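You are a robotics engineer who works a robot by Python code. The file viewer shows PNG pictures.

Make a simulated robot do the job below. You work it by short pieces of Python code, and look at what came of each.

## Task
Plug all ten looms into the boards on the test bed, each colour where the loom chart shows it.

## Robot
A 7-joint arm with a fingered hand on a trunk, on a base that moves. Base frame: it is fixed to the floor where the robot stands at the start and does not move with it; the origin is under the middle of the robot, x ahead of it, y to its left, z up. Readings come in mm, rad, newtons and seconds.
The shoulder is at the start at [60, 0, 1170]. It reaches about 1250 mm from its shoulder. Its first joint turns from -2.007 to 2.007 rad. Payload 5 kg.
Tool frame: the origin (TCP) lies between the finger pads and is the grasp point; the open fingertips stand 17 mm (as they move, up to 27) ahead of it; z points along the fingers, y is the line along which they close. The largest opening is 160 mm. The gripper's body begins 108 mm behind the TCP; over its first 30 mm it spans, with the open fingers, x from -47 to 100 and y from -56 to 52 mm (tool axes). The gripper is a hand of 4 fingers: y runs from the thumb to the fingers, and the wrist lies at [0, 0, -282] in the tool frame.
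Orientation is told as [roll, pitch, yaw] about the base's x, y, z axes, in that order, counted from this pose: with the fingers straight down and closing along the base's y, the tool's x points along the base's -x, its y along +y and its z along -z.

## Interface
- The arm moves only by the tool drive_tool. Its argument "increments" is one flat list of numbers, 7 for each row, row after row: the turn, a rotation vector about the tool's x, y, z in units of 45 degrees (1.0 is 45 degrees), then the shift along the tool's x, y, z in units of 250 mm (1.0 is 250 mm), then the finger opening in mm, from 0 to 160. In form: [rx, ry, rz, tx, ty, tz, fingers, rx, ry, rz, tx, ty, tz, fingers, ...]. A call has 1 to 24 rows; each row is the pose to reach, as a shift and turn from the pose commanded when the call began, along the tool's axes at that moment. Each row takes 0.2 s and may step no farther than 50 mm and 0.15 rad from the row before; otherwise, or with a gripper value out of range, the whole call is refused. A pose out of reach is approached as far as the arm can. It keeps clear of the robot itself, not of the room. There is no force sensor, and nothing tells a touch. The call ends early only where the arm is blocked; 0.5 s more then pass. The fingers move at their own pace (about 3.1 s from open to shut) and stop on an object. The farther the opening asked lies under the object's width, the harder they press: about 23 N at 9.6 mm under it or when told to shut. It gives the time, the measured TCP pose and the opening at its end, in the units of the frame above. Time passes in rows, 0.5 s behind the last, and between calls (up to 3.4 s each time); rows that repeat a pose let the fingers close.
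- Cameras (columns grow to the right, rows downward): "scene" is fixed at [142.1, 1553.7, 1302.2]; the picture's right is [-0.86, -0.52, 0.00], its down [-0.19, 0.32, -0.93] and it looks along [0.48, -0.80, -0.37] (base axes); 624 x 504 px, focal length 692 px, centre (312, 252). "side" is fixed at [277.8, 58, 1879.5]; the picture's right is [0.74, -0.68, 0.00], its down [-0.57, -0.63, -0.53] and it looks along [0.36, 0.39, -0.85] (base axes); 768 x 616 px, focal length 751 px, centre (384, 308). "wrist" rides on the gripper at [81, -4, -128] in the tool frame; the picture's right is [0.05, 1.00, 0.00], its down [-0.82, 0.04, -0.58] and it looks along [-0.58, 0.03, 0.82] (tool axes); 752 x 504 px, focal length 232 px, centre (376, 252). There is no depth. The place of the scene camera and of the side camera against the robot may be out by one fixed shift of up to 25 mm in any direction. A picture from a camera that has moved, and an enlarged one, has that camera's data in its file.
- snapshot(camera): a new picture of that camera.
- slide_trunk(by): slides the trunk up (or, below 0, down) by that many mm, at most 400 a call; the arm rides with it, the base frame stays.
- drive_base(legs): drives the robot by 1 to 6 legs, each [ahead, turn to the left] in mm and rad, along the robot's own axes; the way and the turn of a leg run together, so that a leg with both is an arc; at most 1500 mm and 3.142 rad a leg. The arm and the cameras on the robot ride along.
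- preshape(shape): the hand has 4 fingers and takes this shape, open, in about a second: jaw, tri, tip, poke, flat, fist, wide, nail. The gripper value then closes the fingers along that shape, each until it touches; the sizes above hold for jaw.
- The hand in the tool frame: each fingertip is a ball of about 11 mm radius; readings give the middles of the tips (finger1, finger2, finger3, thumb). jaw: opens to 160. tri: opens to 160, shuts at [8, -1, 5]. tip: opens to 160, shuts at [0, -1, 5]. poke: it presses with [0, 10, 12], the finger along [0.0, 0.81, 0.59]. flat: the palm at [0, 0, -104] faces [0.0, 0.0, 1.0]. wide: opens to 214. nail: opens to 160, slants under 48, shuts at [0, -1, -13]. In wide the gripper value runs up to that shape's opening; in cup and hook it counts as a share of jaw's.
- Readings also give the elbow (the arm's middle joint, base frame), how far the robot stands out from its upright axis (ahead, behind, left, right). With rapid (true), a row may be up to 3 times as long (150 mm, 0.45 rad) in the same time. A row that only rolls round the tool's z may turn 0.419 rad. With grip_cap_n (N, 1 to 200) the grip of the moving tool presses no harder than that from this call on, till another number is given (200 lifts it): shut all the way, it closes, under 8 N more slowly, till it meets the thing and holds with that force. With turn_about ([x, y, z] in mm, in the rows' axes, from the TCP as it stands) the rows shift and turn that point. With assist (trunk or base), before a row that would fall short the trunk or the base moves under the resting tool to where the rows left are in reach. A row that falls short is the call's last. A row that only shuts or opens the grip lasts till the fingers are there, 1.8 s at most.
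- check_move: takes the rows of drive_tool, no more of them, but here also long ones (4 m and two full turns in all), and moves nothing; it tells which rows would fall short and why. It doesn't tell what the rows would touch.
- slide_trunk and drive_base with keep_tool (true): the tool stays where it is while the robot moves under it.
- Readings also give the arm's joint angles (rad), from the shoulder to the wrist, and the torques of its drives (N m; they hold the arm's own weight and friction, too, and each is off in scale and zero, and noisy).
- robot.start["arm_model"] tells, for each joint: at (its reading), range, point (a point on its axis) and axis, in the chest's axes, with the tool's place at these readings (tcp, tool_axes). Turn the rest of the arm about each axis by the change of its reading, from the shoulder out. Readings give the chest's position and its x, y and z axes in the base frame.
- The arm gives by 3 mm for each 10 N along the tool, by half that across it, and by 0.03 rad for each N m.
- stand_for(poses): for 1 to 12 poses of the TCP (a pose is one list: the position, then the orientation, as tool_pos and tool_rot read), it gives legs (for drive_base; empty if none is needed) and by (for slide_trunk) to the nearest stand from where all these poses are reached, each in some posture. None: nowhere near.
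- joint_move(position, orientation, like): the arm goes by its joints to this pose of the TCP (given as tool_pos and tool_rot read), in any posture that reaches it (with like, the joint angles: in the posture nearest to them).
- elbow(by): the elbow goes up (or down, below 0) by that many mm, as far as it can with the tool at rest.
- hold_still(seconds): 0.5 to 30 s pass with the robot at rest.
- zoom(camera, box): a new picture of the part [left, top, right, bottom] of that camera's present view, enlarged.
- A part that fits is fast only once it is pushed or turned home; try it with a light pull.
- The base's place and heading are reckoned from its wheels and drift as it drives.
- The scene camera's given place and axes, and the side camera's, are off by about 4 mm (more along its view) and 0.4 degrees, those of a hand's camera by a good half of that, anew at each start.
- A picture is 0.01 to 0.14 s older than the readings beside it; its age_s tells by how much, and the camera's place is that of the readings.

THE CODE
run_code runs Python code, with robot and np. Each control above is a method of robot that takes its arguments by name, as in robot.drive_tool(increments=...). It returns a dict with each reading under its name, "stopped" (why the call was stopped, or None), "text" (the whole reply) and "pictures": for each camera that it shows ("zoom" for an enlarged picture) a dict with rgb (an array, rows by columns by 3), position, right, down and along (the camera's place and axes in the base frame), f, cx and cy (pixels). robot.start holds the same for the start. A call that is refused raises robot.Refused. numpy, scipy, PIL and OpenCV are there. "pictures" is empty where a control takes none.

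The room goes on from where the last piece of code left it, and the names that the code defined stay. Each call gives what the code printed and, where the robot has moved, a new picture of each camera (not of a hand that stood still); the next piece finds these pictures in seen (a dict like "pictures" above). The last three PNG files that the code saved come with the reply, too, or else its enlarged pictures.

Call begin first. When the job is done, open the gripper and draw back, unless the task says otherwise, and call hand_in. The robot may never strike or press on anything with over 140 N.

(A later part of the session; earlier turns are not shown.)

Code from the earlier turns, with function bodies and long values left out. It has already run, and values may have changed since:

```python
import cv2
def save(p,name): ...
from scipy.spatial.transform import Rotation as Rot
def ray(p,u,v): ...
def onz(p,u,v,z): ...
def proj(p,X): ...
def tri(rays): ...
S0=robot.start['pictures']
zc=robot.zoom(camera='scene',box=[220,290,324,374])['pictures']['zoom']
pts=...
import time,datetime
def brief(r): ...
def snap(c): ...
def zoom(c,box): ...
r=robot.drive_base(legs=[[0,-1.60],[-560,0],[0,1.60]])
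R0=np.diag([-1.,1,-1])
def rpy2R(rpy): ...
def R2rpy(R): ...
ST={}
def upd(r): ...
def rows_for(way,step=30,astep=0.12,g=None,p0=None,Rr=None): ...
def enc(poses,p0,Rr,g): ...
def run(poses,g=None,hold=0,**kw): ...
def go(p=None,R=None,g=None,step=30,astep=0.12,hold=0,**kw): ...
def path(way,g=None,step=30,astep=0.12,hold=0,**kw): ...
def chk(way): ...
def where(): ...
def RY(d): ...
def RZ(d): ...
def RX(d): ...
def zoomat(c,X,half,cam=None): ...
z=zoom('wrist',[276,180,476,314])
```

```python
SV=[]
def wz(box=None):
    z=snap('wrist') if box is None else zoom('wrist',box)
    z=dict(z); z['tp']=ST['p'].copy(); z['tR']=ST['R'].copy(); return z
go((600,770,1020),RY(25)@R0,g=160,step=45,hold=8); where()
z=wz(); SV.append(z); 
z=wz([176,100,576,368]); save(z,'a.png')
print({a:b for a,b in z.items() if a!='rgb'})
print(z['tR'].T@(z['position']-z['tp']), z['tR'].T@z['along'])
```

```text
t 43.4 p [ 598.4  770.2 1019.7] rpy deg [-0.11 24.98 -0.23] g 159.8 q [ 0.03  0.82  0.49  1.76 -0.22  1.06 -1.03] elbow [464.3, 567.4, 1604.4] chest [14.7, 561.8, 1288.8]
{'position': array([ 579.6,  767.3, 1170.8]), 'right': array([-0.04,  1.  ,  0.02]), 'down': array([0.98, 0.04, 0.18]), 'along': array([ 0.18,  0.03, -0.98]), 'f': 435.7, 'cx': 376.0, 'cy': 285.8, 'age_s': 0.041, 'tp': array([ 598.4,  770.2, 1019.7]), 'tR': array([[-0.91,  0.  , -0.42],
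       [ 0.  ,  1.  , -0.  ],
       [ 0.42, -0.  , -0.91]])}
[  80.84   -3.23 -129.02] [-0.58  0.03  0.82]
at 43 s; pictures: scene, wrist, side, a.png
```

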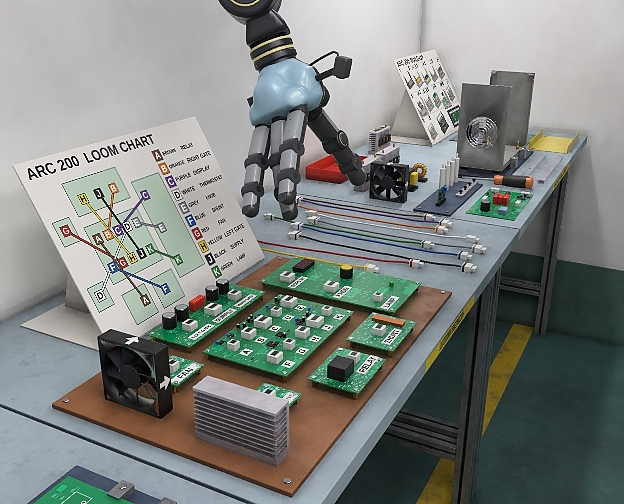

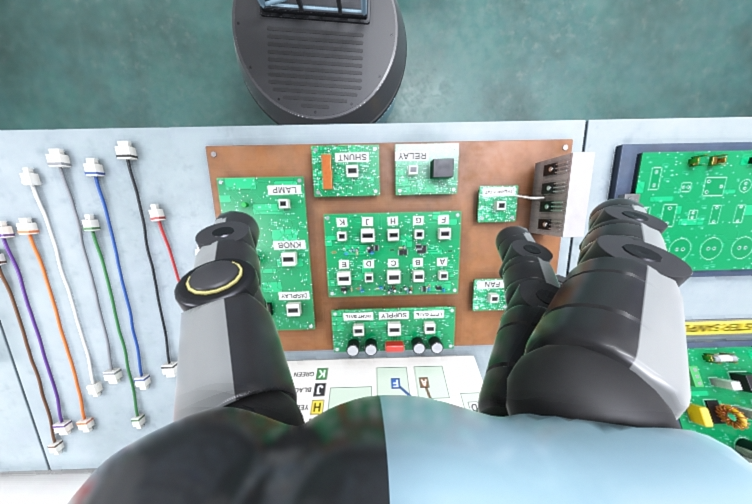

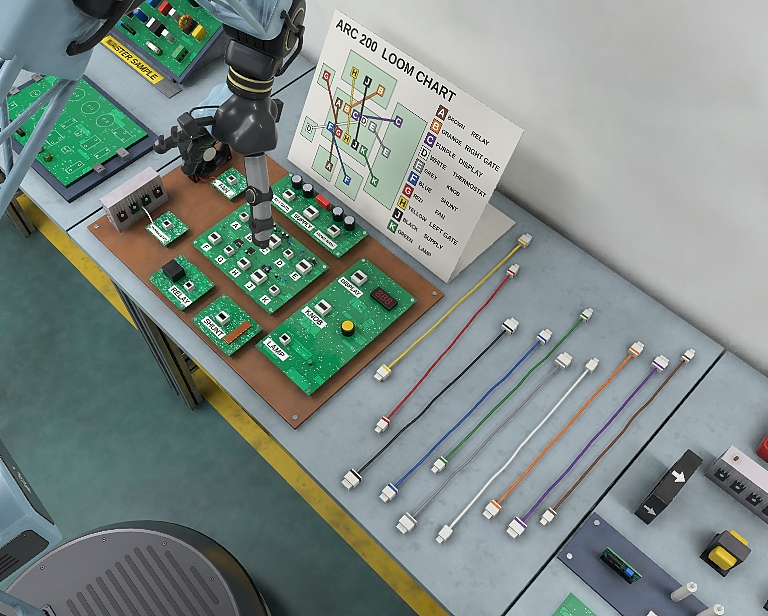

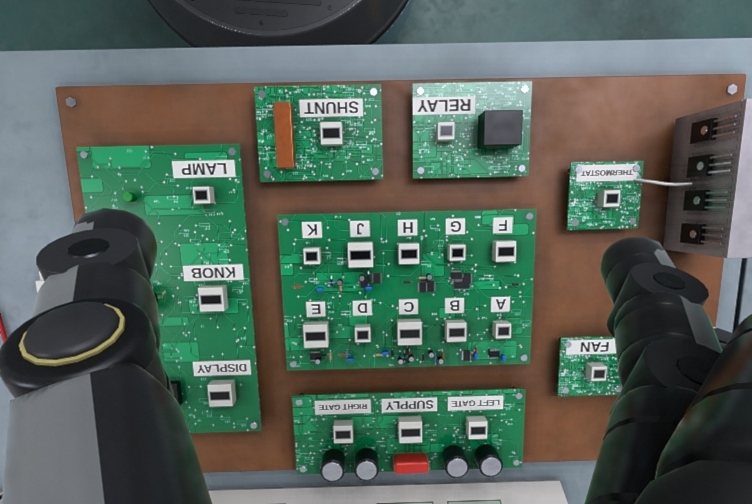

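```python
px={'A':(503,330),'B':(455,331),'C':(409,333),'D':(362,334),'E':(315,335),'F':(505,251),'G':(457,253),'H':(409,254),'J':(360,255),'K':(311,256),
'RELAY':(446,131),'SHUNT':(331,133),'LAMP':(202,195),'KNOB':(211,299),'DISPLAY':(219,395),'RGATE':(343,433),'SUPPLY':(410,432),'LGATE':(477,429),'FAN':(598,373),'THERMO':(612,198)}
SK={k:onz(z,*v,817) for k,v in px.items()}
for k,v in SK.items(): print(k,v)
def rect(p,C,half=20,res=0.2,ex=(1,0,0),ey=(0,1,0),halfy=None):
    """ortho patch about C: image columns along ey, rows along ex"""
    halfy=halfy or half
    a=np.arange(-half,half+1e-6,res); b=np.arange(-halfy,halfy+1e-6,res)
    X=np.asarray(C)[None,None,:]+a[:,None,None]*np.array(ex,float)+b[None,:,None]*np.array(ey,float)
    uv=proj(p,X).astype(np.float32)
    return cv2.remap(p['rgb'],uv[...,0]-0.5,uv[...,1]-0.5,cv2.INTER_CUBIC),X
from scipy import ndimage as ndi
def mouth(p,C,half=24,tol=12):
    im,X=rect(p,C,half)
    f=im.astype(float); gy=f.min(2); 
    hi=np.percentile(gy,93); 
    best=None
    for th in (0.55,):
        m=(f.max(2)<hi*th)
        lab,n=ndi.label(m)
        for i in range(1,n+1):
            mm=lab==i; A=mm.sum()*0.04
            if A<45 or A>260: continue
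            ring=ndi.binary_dilation(mm,iterations=7)&~ndi.binary_dilation(mm,iterations=4)
            if (gy[ring]>hi*0.6).mean()<0.93: continue
            c=X[mm].mean(0); d=np.linalg.norm(c-C)
            (_,_),(w,h),ang=cv2.minAreaRect(np.argwhere(mm)[:,::-1].astype(np.float32))
            if A/(w*h*0.04)<0.85: continue
            if d<tol and (best is None or d<best[0]): best=(d,c,A,w*0.2,h*0.2,ang)
    return best
OBS=[]
def survey(tag):
    full=snap('wrist'); n=0
    for k,C in SK.items():
        uv=proj(full,C)
        if not(60<uv[0]<690 and 40<uv[1]<390): continue
        zz=zoomat('wrist',C,35,cam=full)
        b=mouth(zz,C)
        if b is None: continue
        uvz=proj(zz,b[1])
        xn=(uvz-[zz['cx'],zz['cy']])/zz['f']
        OBS.append(dict(tag=tag,k=k,xn=xn,cam={a:full[a] for a in('position','right','down','along')},tp=ST['p'].copy(),tR=ST['R'].copy(),b=b,q=ST['q'].copy())); n+=1
    print(tag,n,'seen')
t0=time.time(); survey(0); print(time.time()-t0)
for o in OBS: print(o['k'],np.round(o['b'][2:],1))
```

```text
A [677.27 887.1  817.  ]
B [679.6  846.37 817.  ]
C [682.74 807.55 817.  ]
D [685.02 767.98 817.  ]
E [687.29 728.58 817.  ]
F [610.39 882.42 817.  ]
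G [613.6  843.08 817.  ]
H [615.99 803.82 817.  ]
J [618.4  763.92 817.  ]
K [620.79 724.19 817.  ]
RELAY [518.96 827.3  817.  ]
SHUNT [524.54 738.11 817.  ]
LAMP [575.9  637.83 817.  ]
KNOB [659.57 642.78 817.  ]
DISPLAY [743.57 647.5  817.  ]
RGATE [775.67 754.61 817.  ]
SUPPLY [772.97 813.47 817.  ]
LGATE [768.34 872.56 817.  ]
FAN [712.81 973.66 817.  ]
THERMO [564.25 965.11 817.  ]
0 20 seen
11.47755479812622
A [62.1  6.9  9.1 86.2]
B [91.5  7.3 12.8 86.3]
C [117.8   7.2  16.5  86.3]
D [62.   6.9  9.2 86.6]
E [117.8   7.2  16.5  86.5]
F [92.6  7.3 12.9 86.7]
G [62.7  6.9  9.1 86.5]
H [91.6  7.2 12.8 86.3]
J [118.    7.2  16.5  86.2]
K [63.5  7.   9.3 85.9]
RELAY [58.8  6.7  9.  86.5]
SHUNT [92.4  7.3 12.9 86.3]
LAMP [64.2  7.1  9.2 86.6]
KNOB [118.9   7.3  16.5  86.4]
DISPLAY [118.    7.3  16.4  86.3]
RGATE [91.1  7.2 12.8 85.5]
SUPPLY [118.1   7.2  16.5  86.3]
LGATE [92.   7.3 12.9 86.1]
FAN [62.1  6.9  9.2 86.6]
THERMO [64.6  7.   9.4 86.1]
at 43 s; pictures: 063_zoom.png, 064_zoom.png, 065_zoom.png
```

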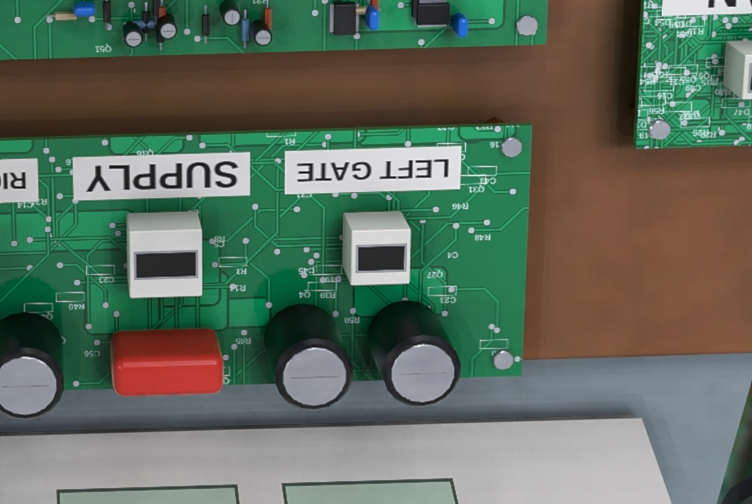

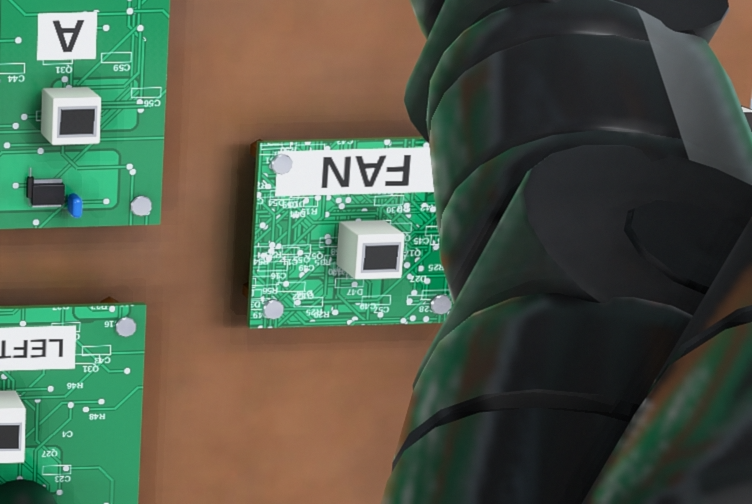

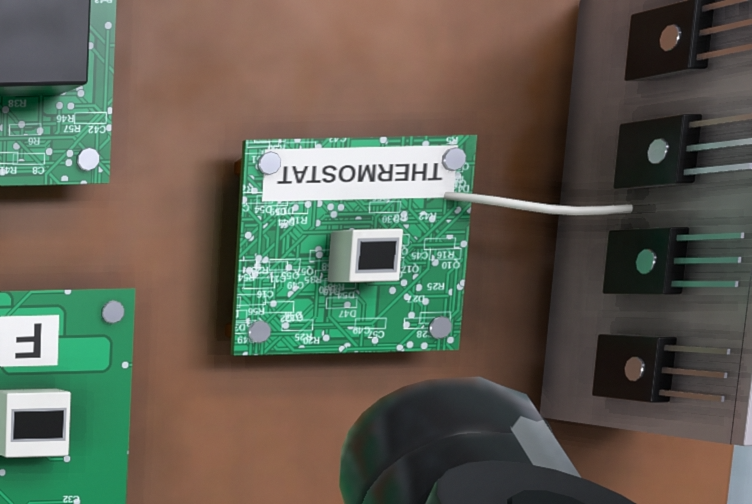

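```python
def TR(yaw,pitch,roll=0): return RZ(yaw)@RY(pitch)@RX(roll)@R0
poses=[((620,800,950),TR(0,-20)),((640,720,950),TR(0,10)),((640,850,950),TR(60,0)),((640,780,950),TR(-60,0)),((640,780,950),TR(-120,10)),((660,800,950),TR(-180,30)),((660,740,950),TR(-180,55))]
for i,(p,R) in enumerate(poses):
    go(p,R,step=40,hold=3); where(); survey(i+1)
save(seen['side'],'a.png')
```

```text
t 46.0 p [618.9 801.3 949.8] rpy deg [  0.23 -20.05  -0.06] g 159.8 q [-0.78  0.71 -0.33  2.2  -0.6  -0.06 -0.41] elbow [339.1, 802.3, 1639.0] chest [14.5, 562.1, 1288.8]
1 17 seen
t 48.7 p [641.6 718.  952. ] rpy deg [-0.17  9.91 -0.11] g 159.8 q [ 0.01  0.81  0.35  1.87 -0.34  0.69 -1.03] elbow [463.8, 567.6, 1602.9] chest [14.1, 562.5, 1288.2]
2 17 seen
t 51.4 p [638.9 852.2 949.9] rpy deg [ 0.    0.17 59.76] g 159.8 q [-0.09  0.85  0.52  1.88 -0.7   0.61 -1.57] elbow [468.4, 615.0, 1589.3] chest [14.3, 562.4, 1288.2]
3 14 seen
t 56.8 p [641.9 778.7 948. ] rpy deg [  0.     0.29 -59.82] g 159.8 q [-0.34  0.74  0.04  1.95 -0.06  0.45 -0.12] elbow [424.7, 685.1, 1625.5] chest [14.4, 562.6, 1288.2]
4 17 seen
t 59.8 p [638.1 779.7 950.6] rpy deg [   0.11   10.08 -119.86] g 159.8 q [-0.32  0.71  0.01  2.05  0.42  0.27  0.44] elbow [415.3, 668.8, 1641.3] chest [14.3, 562.4, 1288.2]
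5 17 seen
t 62.5 p [660.8 800.4 949.4] rpy deg [  -0.17   30.14 -179.85] g 159.8 q [-0.3   0.74  0.23  2.2   0.93 -0.45  1.02] elbow [420.5, 675.7, 1631.5] chest [14.1, 562.6, 1288.2]
6 17 seen
t 64.1 p [659.6 738.6 950.7] rpy deg [  0.11  54.6  180.02] g 159.8 q [-0.2   0.9   0.28  2.39  0.47 -1.16  1.4 ] elbow [481.6, 654.5, 1565.6] chest [14.3, 562.4, 1288.2]
7 16 seen
at 64 s; pictures: scene, wrist, side, a.png
```

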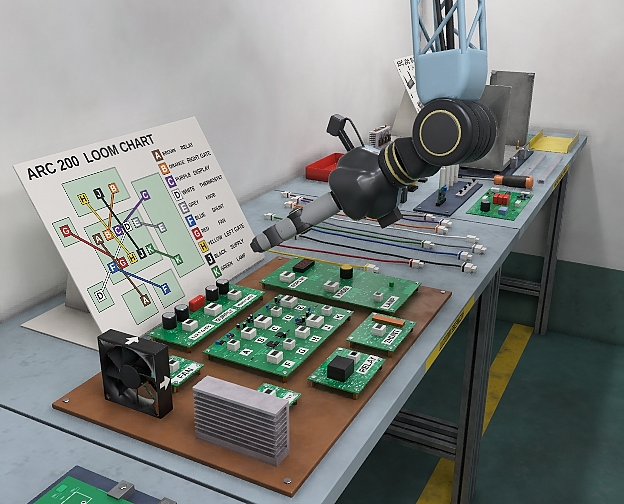

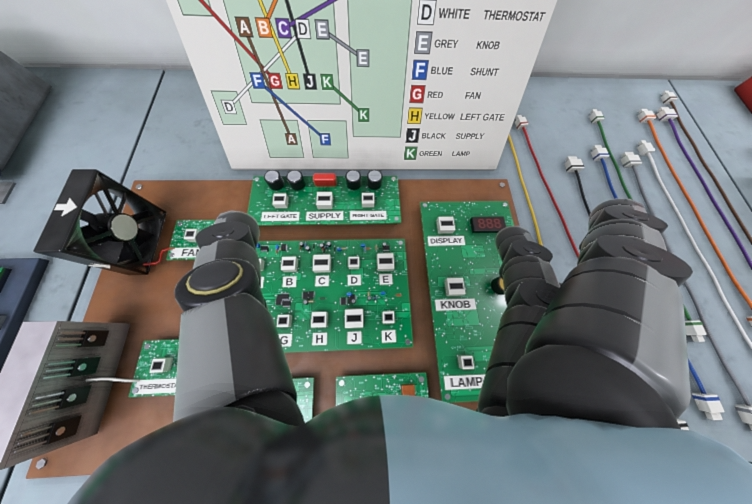

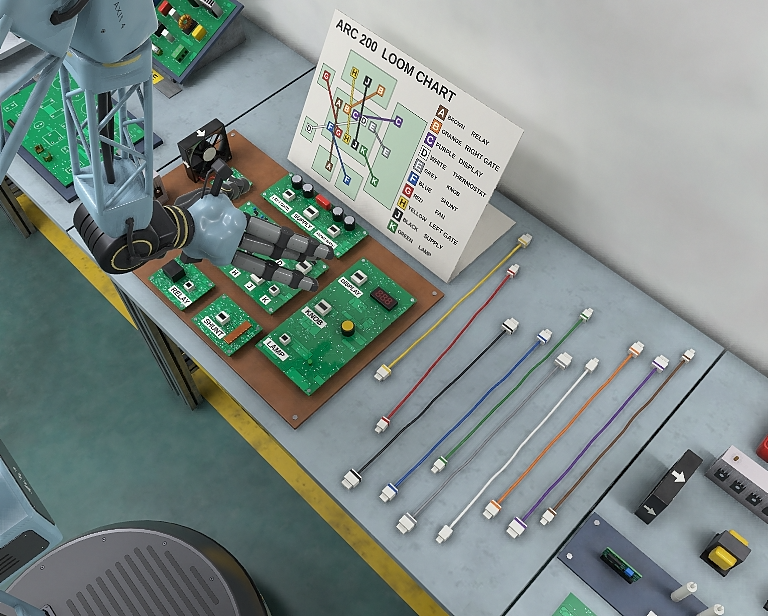

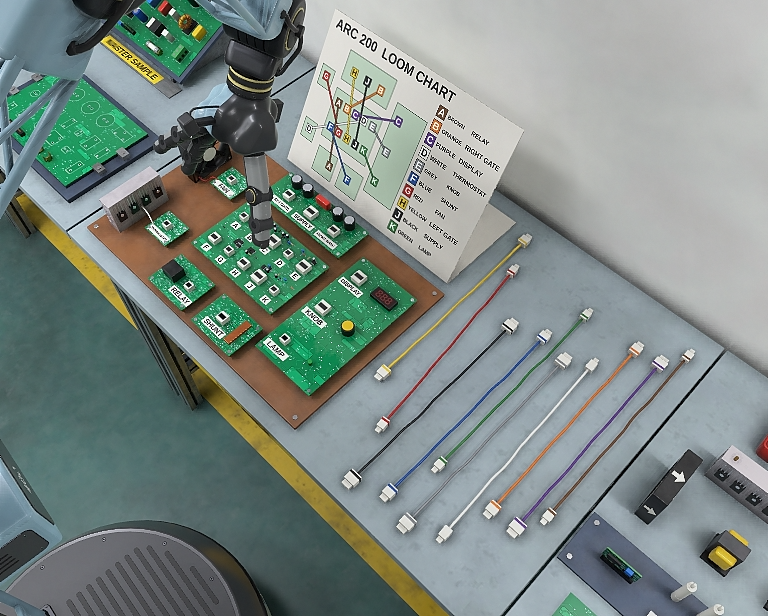

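```python
from scipy.optimize import least_squares
keys=list(SK); tags=sorted({o['tag'] for o in OBS})
def camR(c): return np.stack([c['right'],c['down'],c['along']],1)
def orth(M):
    U,_,V=np.linalg.svd(M); return U@V
for t in tags:
    o=[o for o in OBS if o['tag']==t][0]
    print(t,o['tR'].T@(o['cam']['position']-o['tp']),np.degrees(Rot.from_matrix(o['tR'].T@orth(camR(o['cam']))).as_rotvec()))
def unpack(x):
    return x[:60].reshape(20,3),x[60:63],x[63:66],x[66:68],x[68:].reshape(-1,6)
def resid(x,use_k=True):
    P,dt,dr,kk,N=unpack(x); res=[]
    dR=Rot.from_rotvec(dr).as_matrix(); NR=Rot.from_rotvec(N[:,3:]).as_matrix()
    for o in OBS:
        i=tags.index(o['tag']); Rc=o['Rc']
        pc=o['cam']['position']+Rc@dt+N[i,:3]; Rc=NR[i]@Rc@dR
        v=Rc.T@(P[keys.index(o['k'])]-pc); xn=v[:2]/v[2]
        xn=xn*(1+kk[0]+kk[1]*(xn@xn))
        res+=list((xn-o['xn'])*v[2]/0.1)
    res+=list(N[:,:3].ravel()/0.5)+list(N[:,3:].ravel()/0.0015)+list(dt/3)+list(dr/0.005)+list(kk/(0.02 if use_k else 1e-6))
    return np.array(res)
for o in OBS: o['Rc']=orth(camR(o['cam']))
x0=np.r_[np.array([SK[k] for k in keys]).ravel(),np.zeros(8+6*len(tags))]
s=least_squares(resid,x0,loss='soft_l1',x_scale=np.r_[np.ones(63),[.003]*5,([1]*3+[.003]*3)*len(tags)])
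P,dt,dr,kk,N=unpack(s.x); rr=resid(s.x)[:2*len(OBS)]*0.1
print('rms',rr.std(),np.abs(rr).max()); print(dt,np.degrees(dr),kk*1000); print(np.c_[N[:,:3],np.degrees(N[:,3:])])
for k,p in zip(keys,P): print(k,p)
```

```text
0 [  80.84   -3.23 -129.02] [-28.24 -26.57  84.12]
1 [  81.2    -5.11 -127.81] [-28.1  -26.83  83.99]
2 [  82.01   -2.5  -127.17] [-28.13 -26.75  84.01]
3 [  81.68   -3.3  -126.76] [-28.   -26.6   83.95]
4 [  81.06   -5.4  -127.6 ] [-28.09 -26.71  84.08]
5 [  81.17   -3.82 -127.97] [-28.08 -26.7   84.07]
6 [  80.73   -4.47 -128.07] [-28.22 -26.7   84.07]
7 [  81.08   -4.77 -127.43] [-28.15 -26.73  84.08]
rms 0.011647857086875052 0.03949830814341728
[-2.27 -0.36  0.23] [-0.1  -0.13 -0.01] [0.71 0.42]
[[-0.9   0.04 -1.03 -0.09  0.05 -0.01]
 [-0.07  0.49  0.24  0.06  0.02  0.02]
 [ 0.01 -0.8  -0.19 -0.01  0.03 -0.02]
 [ 0.45 -0.03  0.36  0.09 -0.07 -0.02]
 [ 0.08  0.11 -0.01  0.01 -0.01  0.08]
 [ 0.36 -0.31 -0.34 -0.05  0.01 -0.03]
 [-0.05 -0.08  0.67 -0.02 -0.01  0.03]
 [-0.17  0.37  0.01  0.   -0.01  0.03]]
A [678.11 884.78 813.41]
B [680.69 844.88 813.41]
C [683.27 804.99 813.45]
D [685.84 765.1  813.41]
E [688.41 725.21 813.35]
F [610.3  880.41 813.44]
G [612.87 840.52 813.39]
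H [615.44 800.62 813.44]
J [618.02 760.72 813.44]
K [620.59 720.83 813.42]
RELAY [517.84 824.34 813.6 ]
SHUNT [523.55 734.58 813.42]
LAMP [575.21 632.77 813.42]
KNOB [659.96 638.28 813.39]
DISPLAY [744.73 643.73 813.42]
RGATE [777.84 751.02 813.46]
SUPPLY [774.02 810.85 813.4 ]
LGATE [770.15 870.68 813.4 ]
FAN [713.53 972.18 813.39]
THERMO [563.95 962.56 813.39]
at 64 s; pictures: none, as the robot has not moved
```

```python
SK={k:np.array([p[0],p[1],813.42]) for k,p in zip(keys,P)}
BY=np.degrees(np.arctan2(SK['E'][0]-SK['A'][0],SK['A'][1]-SK['E'][1])); print(BY)
EX=RZ(BY)[:,0]; EY=RZ(BY)[:,1]; EZ=np.array([0,0,1.])
firsts=[[o for o in OBS if o['tag']==t][0] for t in tags]
Mp0=np.mean([o['tR'].T@(o['cam']['position']-o['tp']) for o in firsts],0)
MR0=orth(np.mean([o['tR'].T@o['Rc'] for o in firsts],0))
WDT,WDR,WK=dt.copy(),Rot.from_rotvec(dr).as_matrix(),kk[0]
Mp=Mp0+MR0@WDT; MR=MR0@WDR; print(Mp,MR)
FIX={}
def setcam(p,pos,Rc):
    p['position']=np.array(pos); p['right'],p['down'],p['along']=Rc[:,0].copy(),Rc[:,1].copy(),Rc[:,2].copy(); return p
def corr(c,p):
    p=dict(p); p['name']=c
    if c=='wrist':
        Rc=orth(camR(p)); Rt=orth(Rc@MR0.T+ST['R']); 
        tp=0.5*(p['position']-Rt@Mp0+ST['p'])
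        p['tp']=tp; p['tR']=Rt
        setcam(p,tp+Rt@Mp,Rt@MR); p['f']=p['f']*(1+WK)
    elif c in FIX: setcam(p,*FIX[c])
    return p
def snap(c): return corr(c,robot.snapshot(camera=c)['pictures'][c])
def zoom(c,box): return corr(c,robot.zoom(camera=c,box=[int(round(b)) for b in box])['pictures']['zoom'])
path([((640,600,1000),TR(-90,10)),((600,330,960),TR(0,20))],step=45,hold=3); where()
for c,sh in (('side',None),('scene',None)):
    # rough shift from A
    cam=S0[c]; ob=[]
    guess={'side':np.array([0,-16,4.]),'scene':np.array([0,-16,4.])}[c]
    for k,C in SK.items():
        zz=zoomat(c,C+guess,30); b=mouth(zz,C+guess,half=30,tol=18)
        if b is None: print(c,'miss',k); continue
        ob.append((C,(proj(zz,b[1])-[zz['cx'],zz['cy']])/zz['f'],b[1]-C))
    print(c,np.array([o[2] for o in ob]).T)
    Rc=orth(camR(cam))
    def rs(x):
        Rn=Rot.from_rotvec(x[3:]).as_matrix()@Rc; out=[]
        for C,xn,_ in ob:
            v=Rn.T@(C-cam['position']-x[:3]); out+=list((v[:2]/v[2]-xn)*v[2]/0.05)
        return np.r_[out,x[:3]/30,x[3:]/0.02]
    s=least_squares(rs,np.zeros(6),loss='soft_l1',x_scale=[1,1,1,.001,.001,.001])
    print(c,s.x[:3],np.degrees(s.x[3:]),np.abs(rs(s.x)[:-6]).max()*0.05,rs(s.x)[:-6].std()*0.05)
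    FIX[c]=(cam['position']+s.x[:3],Rot.from_rotvec(s.x[3:]).as_matrix()@Rc)
save(snap('wrist'),'a.png')
```

```text
3.6921510046829664
[  81.26   -6.35 -127.34] [[ 0.05 -0.81 -0.58]
 [ 1.    0.04  0.03]
 [ 0.   -0.58  0.82]]
t 71.9 p [599.6 333.1 959.8] rpy deg [-0.23 19.82 -0.4 ] g 159.8 q [ 1.04  1.15  1.02  1.8  -1.04  1.28 -1.12] elbow [337.4, 175.2, 1471.3] chest [15.1, 562.7, 1289.7]
side [[ -4.72  -5.    -5.3   -5.61  -5.93  -4.65  -4.98  -5.29  -5.56  -5.91  -5.14  -5.75  -6.56  -6.54  -6.5   -5.74  -5.33  -4.9   -4.12  -4.02]
 [-18.95 -18.83 -18.77 -18.75 -18.75 -18.26 -18.25 -18.16 -18.1  -18.07 -17.26 -17.17 -17.54 -18.42 -19.12 -19.62 -19.65 -19.76 -19.51 -18.08]
 [  4.     4.     4.     4.     4.     4.     4.     4.     4.     4.     4.     4.     4.     4.     4.     4.     4.     4.     4.     4.  ]]
side [ 9.74 12.53 -6.65] [ 0.16 -0.09  0.48] 0.06558878150694697 0.02417114586746426
scene miss A
scene miss B
scene miss C
scene miss D
scene miss E
scene miss F
scene miss G
scene miss H
scene miss J
scene miss K
scene miss RELAY
scene miss SHUNT
scene miss LAMP
scene miss KNOB
scene miss DISPLAY
scene miss RGATE
scene miss SUPPLY
scene miss LGATE
scene miss FAN
scene [[  7.36]
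 [-15.4 ]
 [  4.  ]]
scene [-1.16  5.38 -7.85] [0.18 0.1  0.04] 2.489915632987347e-05 1.4876301582220498e-05
at 72 s; pictures: scene, wrist, side, a.png
```

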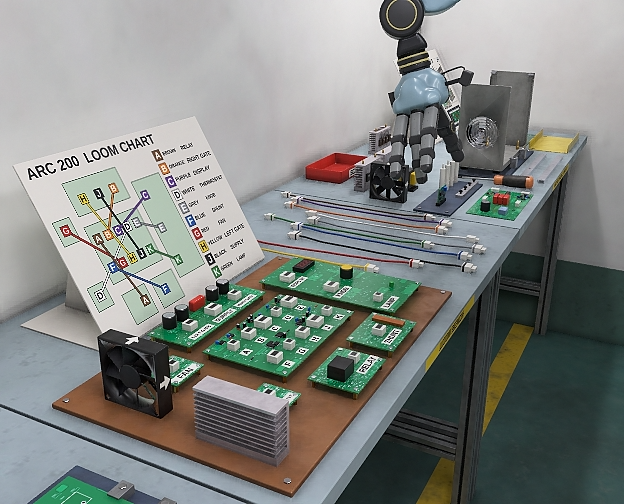

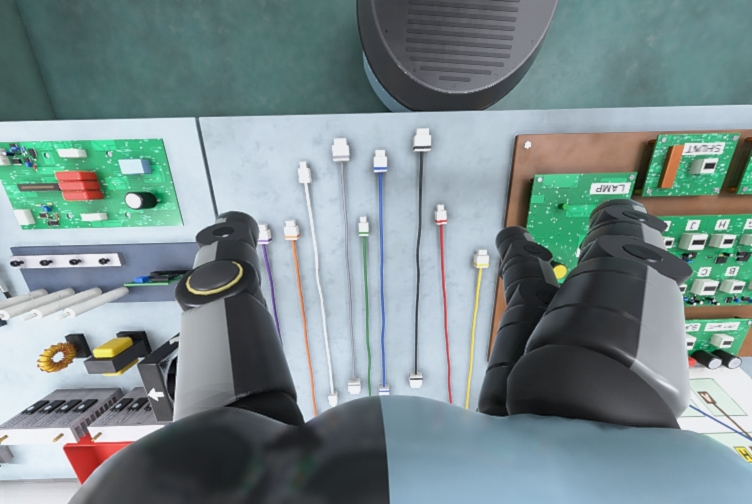

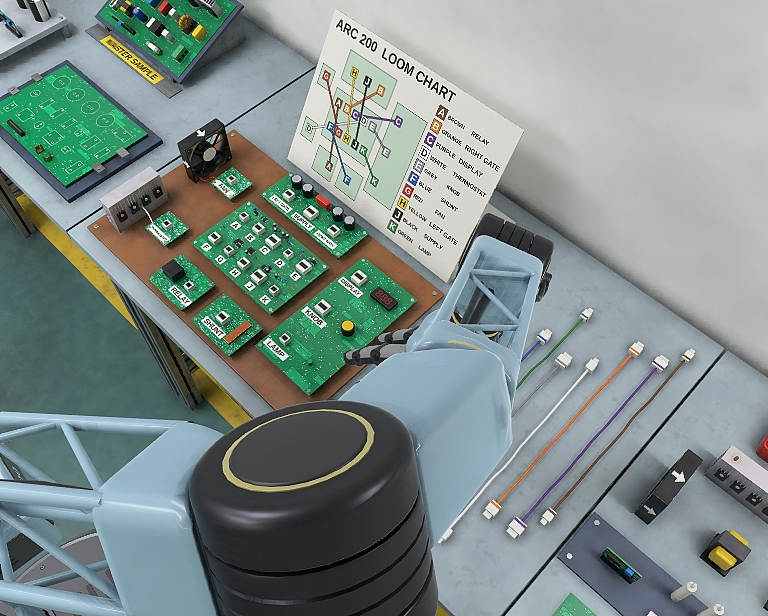

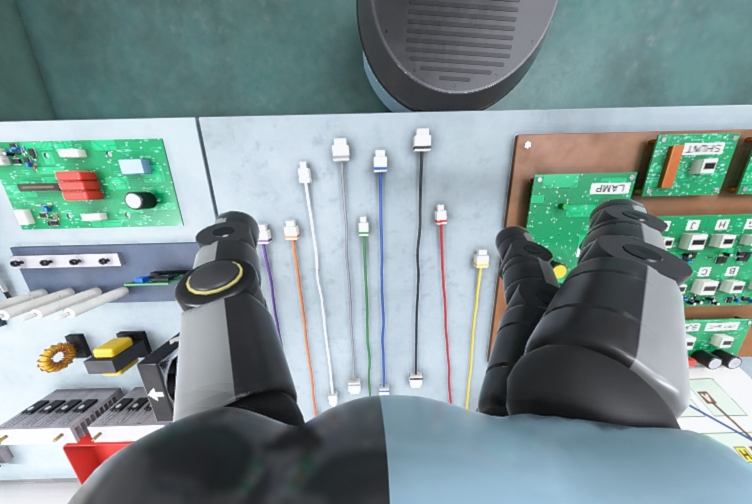

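```python
def mouth2(p,C,half=14,tol=6,th=0.5):
    im,X=rect(p,C,half)
    f=im.astype(float); hi=np.percentile(f.min(2),93)
    lab,n=ndi.label(f.max(2)<hi*th); best=None
    for i in range(1,n+1):
        mm=lab==i; A=mm.sum()*0.04
        if A<45 or A>170 or mm[0].any() or mm[-1].any() or mm[:,0].any() or mm[:,-1].any(): continue
        c=X[mm].mean(0); d=np.linalg.norm(c-C)
        (_,_),(w,h),ang=cv2.minAreaRect(np.argwhere(mm)[:,::-1].astype(np.float32))
        if A/(w*h*0.04)<0.8: continue
        if d<tol and (best is None or d<best[0]): best=(d,c,A,w*0.2,h*0.2,ang)
    return best
c='scene'; cam=S0[c]; Rc=orth(camR(cam))
ob=[(SK[k],(np.array(v[1])-[zc['cx'],zc['cy']])/zc['f'],0) for k,v in pts.items()]
for it in range(2):
    s=least_squares(rs,np.zeros(6),loss='soft_l1',x_scale=[1,1,1,.001,.001,.001])
    print(c,len(ob),s.x[:3],np.degrees(s.x[3:]),np.abs(rs(s.x)[:-6]).max()*0.05,rs(s.x)[:-6].std()*0.05)
    FIX[c]=(cam['position']+s.x[:3],Rot.from_rotvec(s.x[3:]).as_matrix()@Rc)
    if it: break
    ob=[]
    for k,C in SK.items():
        zz=zoomat(c,C,30); b=mouth2(zz,C)
        if b is None: print('miss',k); continue
        ob.append((C,(proj(zz,b[1])-[zz['cx'],zz['cy']])/zz['f'],0))
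S0={c:(corr(c,p) if c!='wrist' else p) for c,p in robot.start['pictures'].items()}
W1=zoom('wrist',[320,112,446,196]); save(W1,'a.png')
C1=zoom('scene',[390,200,494,284]); save(C1,'b.png')
W2=zoom('wrist',[350,190,500,290]); save(W2,'c.png')
```

```text
scene 9 [ -1.85   7.77 -10.96] [-0.26  0.27  0.2 ] 0.38943068433581457 0.17548115151247673
miss FAN
scene 19 [-3.65 10.44 -9.87] [-0.28  0.21  0.21] 0.06433939882542888 0.021076557813503965
at 72 s; pictures: a.png, b.png, c.png
```

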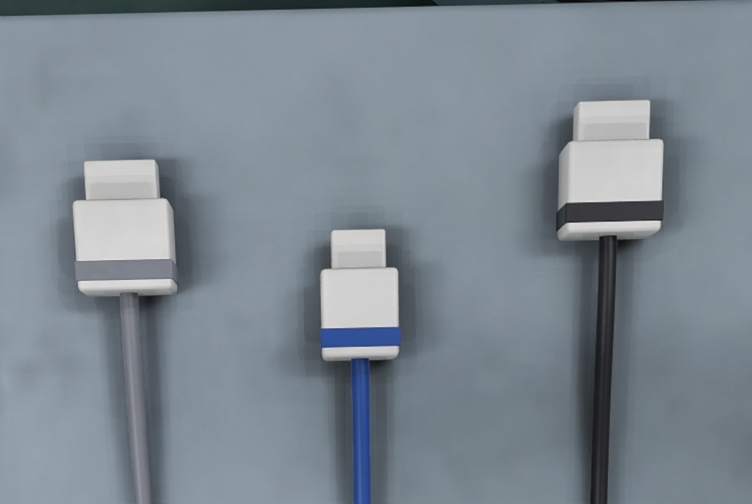

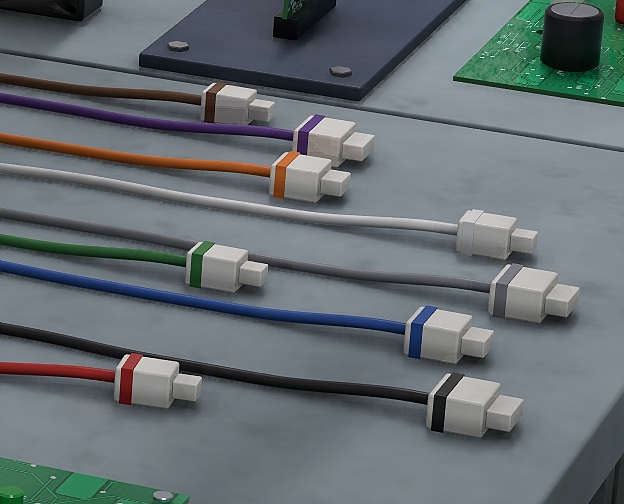

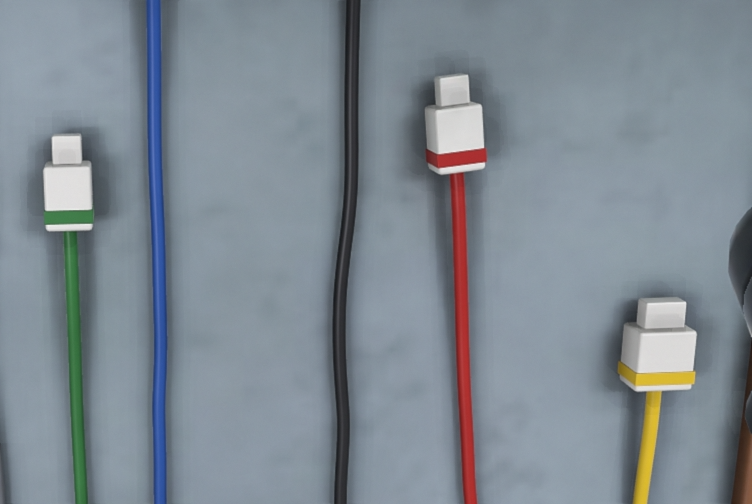

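```python
def T(*a): return tri([ray(a[i],*a[i+1]) for i in range(0,len(a),2)])
print('nose top -y',*T(W1,(579,101),C1,(523,400)))
print('nose top +y',*T(W1,(650,100),C1,(507,415)))
print('band front +y',*T(W1,(663,202),C1,(444,403)))
print('band back +y',*T(W1,(663,220),C1,(433,401)))
print('band front -y',*T(W1,(567,204),C1,(464,375)))
print('body front +y',*T(W1,(663,139),C1,(483,408)))
print('body front -y',*T(W1,(570,141),C1,(500,382)))
def ony(p,u,v,y):
    o,d=ray(p,u,v); return o+d*(y-o[1])/d[1]
y=T(W1,(663,202),C1,(444,403))[0][1]
for n,uv in dict(bandbot=(443,432),bodyfrontbot=(482,437),bodybackbot=(427,428),bodybacktop=(427,402)).items(): print(n,ony(C1,*uv,y))
y=T(W1,(650,100),C1,(507,415))[0][1]
for n,uv in dict(nosebot=(507,432),noseroot=(487,411)).items(): print(n,ony(C1,*uv,y))
def crop(p,box,s=4):
    im=p['rgb'] if isinstance(p,dict) else p
    return cv2.resize(im[box[1]:box[3],box[0]:box[2]],None,fx=s,fy=s,interpolation=cv2.INTER_CUBIC)
save(crop(C1,[390,290,540,445],5),'a.png'); save(crop(W1,[530,80,690,260],4),'b.png')
```

```text
nose top -y [493.18 378.56 788.56] [0.20179353750385184, 0.20179353750390205]
nose top +y [492.82 393.44 788.95] [0.2194923975079462, 0.2194923975079318]
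band front +y [512.09 397.83 790.22] [0.15003336956394006, 0.15003336956371]
band back +y [515.57 398.19 790.24] [0.18318332658249797, 0.1831833265823749]
band front -y [513.42 377.14 792.07] [0.4242194168488101, 0.4242194168488062]
body front +y [500.07 396.43 790.72] [0.1757382477650786, 0.17573824776516]
body front -y [501.58 376.77 792.17] [0.2035835509810344, 0.20358355098108064]
bandbot [511.38 397.83 780.56]
bodyfrontbot [498.88 397.83 781.73]
bodybackbot [516.6  397.83 780.72]
bodybacktop [517.37 397.83 789.37]
nosebot [492.51 393.44 783.27]
noseroot [499.46 393.44 788.78]
at 72 s; pictures: a.png, b.png
```

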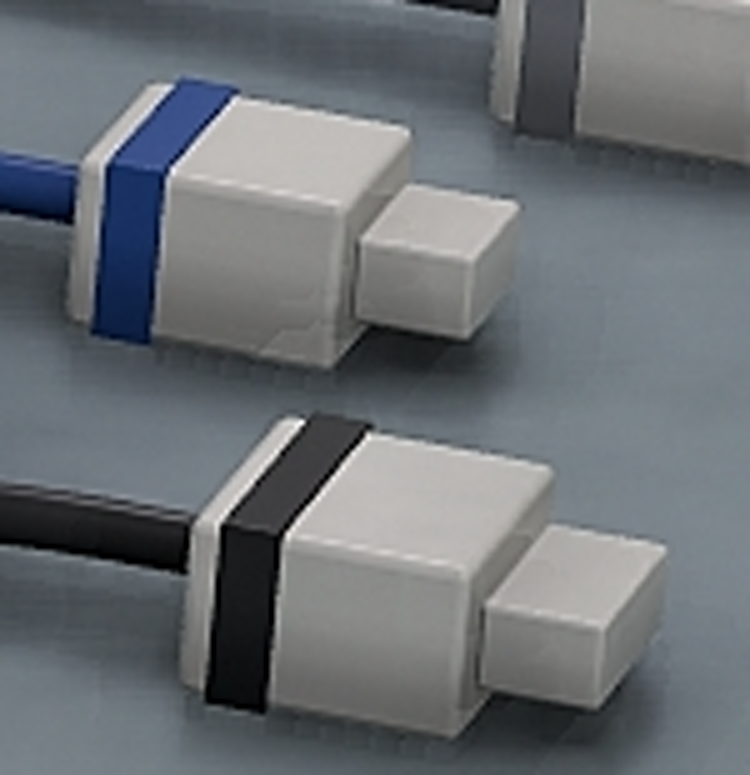

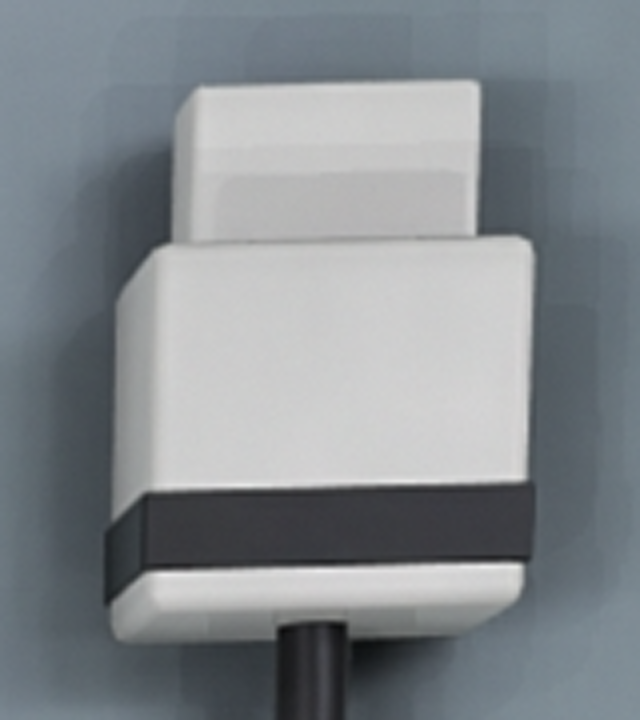

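```python
# plug frame: origin at the middle of the body's front face (shoulder); axes: 0=n (nose), 1=w (width), 2=t (thickness)
def boxes(d):
    return [(np.array([-d['L'],-d['W']/2,-d['T']/2]),np.array([0,d['W']/2,d['T']/2])),
            (np.array([0,-d['w']/2,-d['t']/2]),np.array([d['l'],d['w']/2,d['t']/2])),
            (np.array([-d['b1'],-d['W']/2-d['e'],-d['T']/2-d['e']]),np.array([-d['b0'],d['W']/2+d['e'],d['T']/2+d['e']]))]
def edge_index(d,sp=1.0):
    E=[]
    for bi,(lo,hi) in enumerate(boxes(d)):
        for ax in range(3):
            o=[a for a in range(3) if a!=ax]
            n=max(2,int((hi[ax]-lo[ax])/sp)-1)
            for s0 in (0,1):
                for s1 in (0,1):
                    for t in np.linspace(0.12,0.88,n):
                        u=np.zeros(3);u[ax]=t;u[o[0]]=s0;u[o[1]]=s1
                        E.append((bi,ax,*u))
    return np.array(E)
def edge_pts(d,E):
    B=boxes(d); lo=np.array([b[0] for b in B])[E[:,0].astype(int)]; hi=np.array([b[1] for b in B])[E[:,0].astype(int)]
    return lo+(hi-lo)*E[:,2:5]
def hit_box(o,Pn,lo,hi,eps=0.02):
    D=Pn-o
    with np.errstate(divide='ignore',invalid='ignore'):
        t1=(lo+eps-o)/D;t2=(hi-eps-o)/D
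    tn=np.minimum(t1,t2).max(1);tf=np.maximum(t1,t2).min(1)
    return (tn<tf)&(tn<1)&(tf>0)
def hit_caps(o,Pw,a,b,r):
    out=np.zeros(len(Pw),bool); D=Pw-o; DD=(D*D).sum(1)
    for s in np.linspace(0,1,max(2,int(np.linalg.norm(b-a)/(0.4*r))+1)):
        c=a+(b-a)*s; t=np.clip((D@(c-o))/DD,0,1); out|=np.linalg.norm(o+D*t[:,None]-c,axis=1)<r
    return out
def visible(p,d,E,t,R,caps=(),zmin=None):
    Pl=edge_pts(d,E); o=R.T@(p['position']-t); v=np.ones(len(E),bool)
    for lo,hi in boxes(d): v&=~hit_box(o,Pl,lo,hi)
    Pw=t+Pl@R.T
    for a,b,r in list(caps)+[(t-R[:,0]*(d['L']+1.5),t-R[:,0]*(d['L']+14),2.2)]: v&=~hit_caps(p['position'],Pw,a,b,r)
    if zmin is not None: v&=Pw[:,2]>zmin
    # silhouette test: exactly one adjoining face looks at the camera
    sil=np.zeros(len(E),int)
    for a in range(3):
        m=E[:,1]!=a; sg=np.where(E[:,2+a]>0.5,1,-1)
        sil+=(m&(sg*(o[a]-Pl[:,a])>0)).astype(int)
    uv=proj(p,Pw); H,W=p['rgb'].shape[:2]
    v&=(uv[:,0]>3)&(uv[:,0]<W-3)&(uv[:,1]>3)&(uv[:,1]<H-3)
    return v,sil==1
def fitplug(views,d,t,R,free=(),ranges=(2.0,1.2,0.7,0.5,0.4),prior=(5,5,5,.3,.3,.3),caps=(),zmin=None,verbose=False):
    d=dict(d); E=edge_index(d); t00,R00=t.copy(),R.copy(); prior=np.array(prior,float)
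    ims=[cv2.GaussianBlur(p['rgb'].astype(np.float32),(0,0),0.8) for p in views]
    for rg in ranges:
        M=[]
        for p,im in zip(views,ims):
            v,sil=visible(p,d,E,t,R,caps,zmin)
            band=(E[:,0]==2)
            v&=(sil|(band&(E[:,1]!=0)))
            Ei=E[v]
            if len(Ei)==0: continue
            Pw=t+edge_pts(d,Ei)@R.T; uv=proj(p,Pw); tg=proj(p,Pw+R.T[Ei[:,1].astype(int)]*0.5)-uv
            sc=p['f']/((Pw-p['position'])@p['along']); ln=np.linalg.norm(tg,axis=1); tg/=ln[:,None]; nr=np.c_[-tg[:,1],tg[:,0]]
            ss=np.linspace(-rg,rg,41); du=0.75
            def samp(off):
                Q=(uv[:,None,:]+nr[:,None,:]*(ss[None,:,None]*sc[:,None,None]+off)-0.5).astype(np.float32)
                return cv2.remap(im,Q[...,0],Q[...,1],cv2.INTER_LINEAR)
            G=np.linalg.norm(samp(du)-samp(-du),axis=2)
            j=(G*np.exp(-0.5*(ss/rg/0.9)**2)).argmax(1); g=G[np.arange(len(j)),j]
            ok=(g>9)&(j>0)&(j<40)
            wgt=np.minimum(g/40,1)*np.minimum(ln/sc/0.5*1.5,1)
            M.append((p,Ei[ok],(uv+nr*(ss[j]*sc)[:,None])[ok],nr[ok],sc[ok],wgt[ok],ok.mean()))
        def app(x):
            dd=dict(d)
            for i,k in enumerate(free): dd[k]=d[k]+x[6+i]
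            return dd,t+R@x[:3],R@Rot.from_rotvec(x[3:6]).as_matrix()
        sg=max(0.08,rg/5)
        def rs(x):
            dd,tt,RR=app(x); out=[]
            for p,Ei,tu,nr,sc,wg,_ in M:
                e=((proj(p,tt+edge_pts(dd,Ei)@RR.T)-tu)*nr).sum(1)/sc/sg
                out.append(np.sign(e)*np.sqrt(np.log1p(e*e))*wg)
            out.append(np.r_[R00.T@(tt-t00),Rot.from_matrix(R00.T@RR).as_rotvec()]/prior)
            return np.concatenate(out)
        s=least_squares(rs,np.zeros(6+len(free)),x_scale=[1,1,1,.1,.1,.1]+[1]*len(free),max_nfev=30)
        d,t,R=app(s.x)
    err=[np.abs(((proj(p,t+edge_pts(d,Ei)@R.T)-tu)*nr).sum(1)/sc) for p,Ei,tu,nr,sc,wg,_ in M]
    q=[round(float((e<0.2).mean()*m[6]),2) if len(e) else 0 for e,m in zip(err,M)]
    return d,t,R,q
def overlay(p,d,t,R,caps=(),half=24,size=500,zmin=None,extra=()):
    E=edge_index(d,0.5); v,sil=visible(p,d,E,t,R,caps,zmin)
    c=proj(p,t-R[:,0]*5); h=half*p['f']/((t-p['position'])@p['along']); s=size/(2*h)
    A=np.array([[s,0,size/2-s*(c[0]-0.5)-0.5],[0,s,size/2-s*(c[1]-0.5)-0.5]])
    im=cv2.warpAffine(p['rgb'],A,(size,size),flags=cv2.INTER_CUBIC)
    for u in (proj(p,t+edge_pts(d,E[v])@R.T)-c)*s+size/2: cv2.circle(im,(int(u[0]),int(u[1])),1,(255,0,255),-1)
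    for X in extra:
        u=(proj(p,X)-c)*s+size/2; cv2.circle(im,(int(u[0]),int(u[1])),2,(0,255,255),-1)
    return im
def frame(n,up=(0,0,1)):
    n=np.array(n,float);n/=np.linalg.norm(n); w=np.cross(up,n); w/=np.linalg.norm(w); return np.stack([n,w,np.cross(n,w)],1)
DL=dict(L=18,W=20,T=12,l=7,w=15,t=6,b0=12.5,b1=16,e=0.2)
d,t,R,q=fitplug([W1,C1],DL,np.array([500,386.5,786.]),frame((-1,-0.04,0)))
d,t,R,q=fitplug([W1,C1],d,t,R,free=list('LWTlwt')+['b0','b1','e'],ranges=(1,0.7,0.5,0.4,0.3))
print({k:round(v,2) for k,v in d.items()},t,R,q); o1=np.hstack([overlay(p,d,t,R) for p in (W1,C1)])
DM=dict(DL,W=16,w=11); t=onz(W1,360,272,790); t[2]=786
d,t,R,q=fitplug([W1,C1],DM,t,frame((-1,-0.04,0)))
d,t,R,q=fitplug([W1,C1],d,t,R,free=list('LWTlwt')+['b0','b1','e'],ranges=(1,0.7,0.5,0.4,0.3))
print({k:round(v,2) for k,v in d.items()},t,R,q); o2=np.hstack([overlay(p,d,t,R) for p in (W1,C1)])
DS=dict(DL,W=13,w=8); t=onz(W2,453,105,792); t[2]=786
d,t,R,q=fitplug([W2,C1],DS,t,frame((-1,-0.04,0)))
d,t,R,q=fitplug([W2,C1],d,t,R,free=list('LWTlwt')+['b0','b1','e'],ranges=(1,0.7,0.5,0.4,0.3))
print({k:round(v,2) for k,v in d.items()},t,R,q); o3=np.hstack([overlay(p,d,t,R) for p in (W2,C1)])
save(o1,'a.png');save(o2,'b.png');save(o3,'c.png')
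```

```text
{'L': np.float64(18.05), 'W': np.float64(19.91), 'T': np.float64(11.74), 'l': np.float64(6.64), 'w': np.float64(15.0), 't': np.float64(5.65), 'b0': np.float64(12.75), 'b1': np.float64(16.62), 'e': np.float64(-0.38)} [499.7  386.4  786.13] [[-1.    0.07  0.02]
 [-0.07 -1.   -0.01]
 [ 0.02 -0.01  1.  ]] [0.66, 0.65]
{'L': np.float64(16.98), 'W': np.float64(15.82), 'T': np.float64(11.05), 'l': np.float64(8.1), 'w': np.float64(11.24), 't': np.float64(4.91), 'b0': np.float64(11.72), 'b1': np.float64(15.6), 'e': np.float64(-0.53)} [528.3  334.2  786.12] [[-1.    0.07  0.01]
 [-0.07 -0.99  0.07]
 [ 0.02  0.07  1.  ]] [1.0, 0.72]
{'L': np.float64(17.7), 'W': np.float64(12.69), 'T': np.float64(10.97), 'l': np.float64(6.91), 'w': np.float64(7.91), 't': np.float64(5.28), 'b0': np.float64(11.91), 'b1': np.float64(15.86), 'e': np.float64(0.47)} [592.58 420.09 786.25] [[-0.98  0.17  0.  ]
 [-0.17 -0.98  0.01]
 [ 0.01  0.    1.  ]] [0.82, 0.96]
at 72 s; pictures: a.png, b.png, c.png
```

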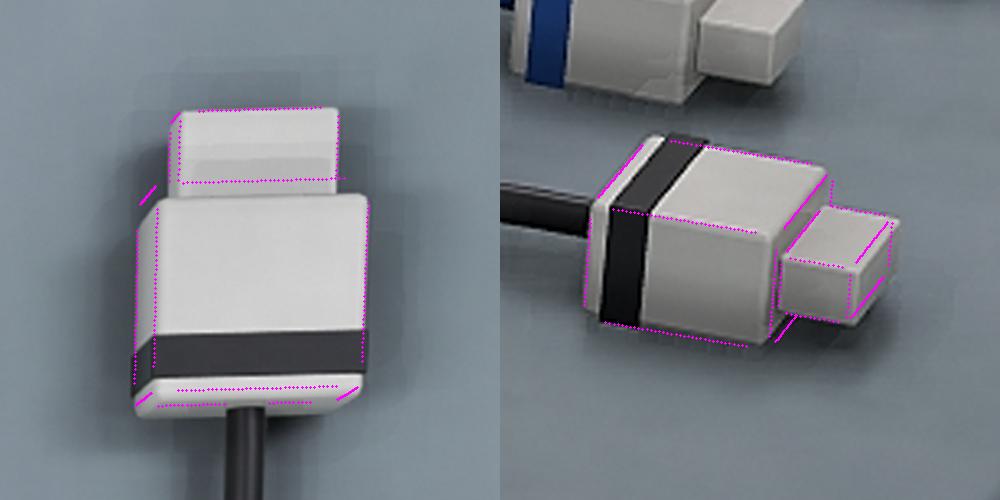

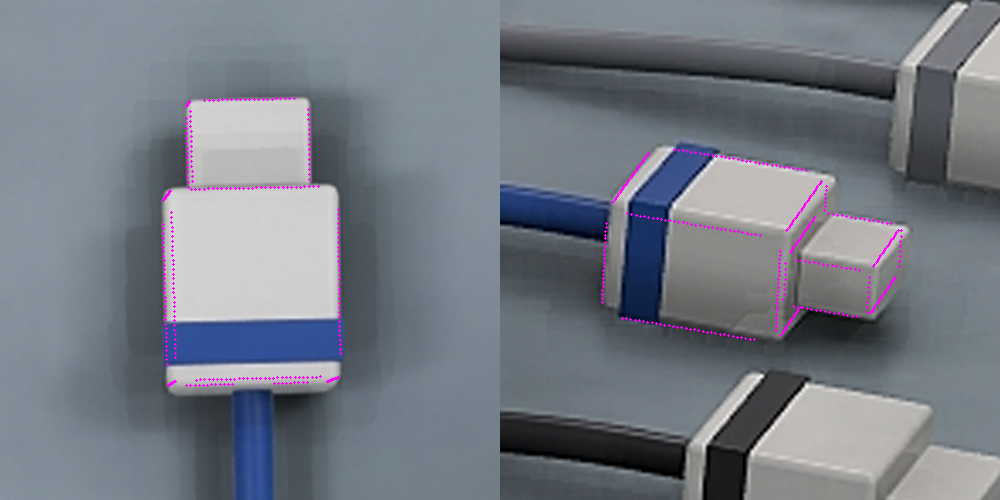

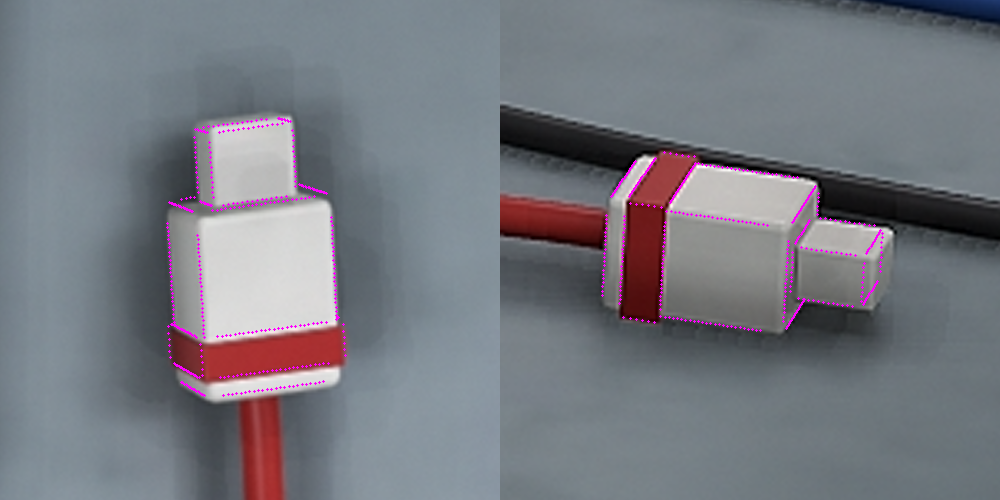

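```python
ends={'yellow':((383,373),(525,241)),'red':((383,424),(514,271)),'black':((352,479),(510,326)),'blue':((389,492),(544,337)),'green':((440,464),(586,315)),'grey':((407,523),(564,360)),'white':((445,533),(592,366)),'orange':((493,510),(637,349)),'purple':((517,527),(660,363)),'brown':((549,515),(688,356))}
LO={'brown':('A','RELAY','S'),'orange':('B','RGATE','M'),'purple':('C','DISPLAY','L'),'white':('D','THERMO','S'),'grey':('E','KNOB','L'),'blue':('F','SHUNT','M'),'red':('G','FAN','S'),'yellow':('H','LGATE','M'),'black':('J','SUPPLY','L'),'green':('K','LAMP','S')}
PL0={}
for c,(a,b) in ends.items():
    A=onz(S0['side'],*a,788);B=onz(S0['side'],*b,788); PL0[c]=(A,B)
    print(c,A,B,'len',round(np.linalg.norm(A-B)),LO[c],'span',round(np.linalg.norm(SK[LO[c][0]]-SK[LO[c][1]])))
t=np.array([499.7,386.4,786.1])
go(t+[0,0,60],TR(-45,0),hold=4); where()
W3=zoomat('wrist',t,25); save(W3,'a.png')
go(t+[0,0,60],TR(-150,10),hold=4); where()
W4=zoomat('wrist',t,25); save(W4,'b.png')
```

```text
yellow [659.88 487.77 788.  ] [1029.8   514.93  788.  ] len 371 ('H', 'LGATE', 'M') span 170
red [600.41 421.59 788.  ] [966.16 483.12 788.  ] len 371 ('G', 'FAN', 'S') span 166
black [506.84 386.76 788.  ] [877.9  410.69 788.  ] len 372 ('J', 'SUPPLY', 'L') span 164
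blue [534.56 335.04 788.  ] [904.31 358.16 788.  ] len 370 ('F', 'SHUNT', 'M') span 170
green [620.88 315.58 788.  ] [989.76 339.21 788.  ] len 370 ('K', 'LAMP', 'S') span 99
grey [523.07 283.59 788.  ] [895.91 307.29 788.  ] len 374 ('E', 'KNOB', 'L') span 91
white [553.85 236.52 788.  ] [921.33 269.5  788.  ] len 369 ('D', 'THERMO', 'S') span 232
orange [629.35 213.48 788.  ] [1001.15  240.18  788.  ] len 373 ('B', 'RGATE', 'M') span 135
purple [637.08 173.17 788.  ] [1008.09  198.79  788.  ] len 372 ('C', 'DISPLAY', 'L') span 173
brown [684.56 153.88 788.  ] [1052.8   175.98  788.  ] len 369 ('A', 'RELAY', 'S') span 171
t 74.3 p [499.5 384.6 848. ] rpy deg [ -0.17   0.06 -44.86] g 159.8 q [ 1.07  1.08  0.76  2.26 -1.64  0.65  0.21] elbow [316.2, 174.1, 1497.5] chest [13.6, 562.4, 1290.7]
t 78.4 p [500.  386.6 845.2] rpy deg [   0.     10.37 -150.11] g 159.8 q [ 1.31  1.23  0.9   2.32 -1.9   0.69  2.1 ] elbow [225.7, 107.1, 1431.8] chest [13.4, 562.2, 1289.4]
at 78 s; pictures: scene, wrist, side, a.png, b.png
```

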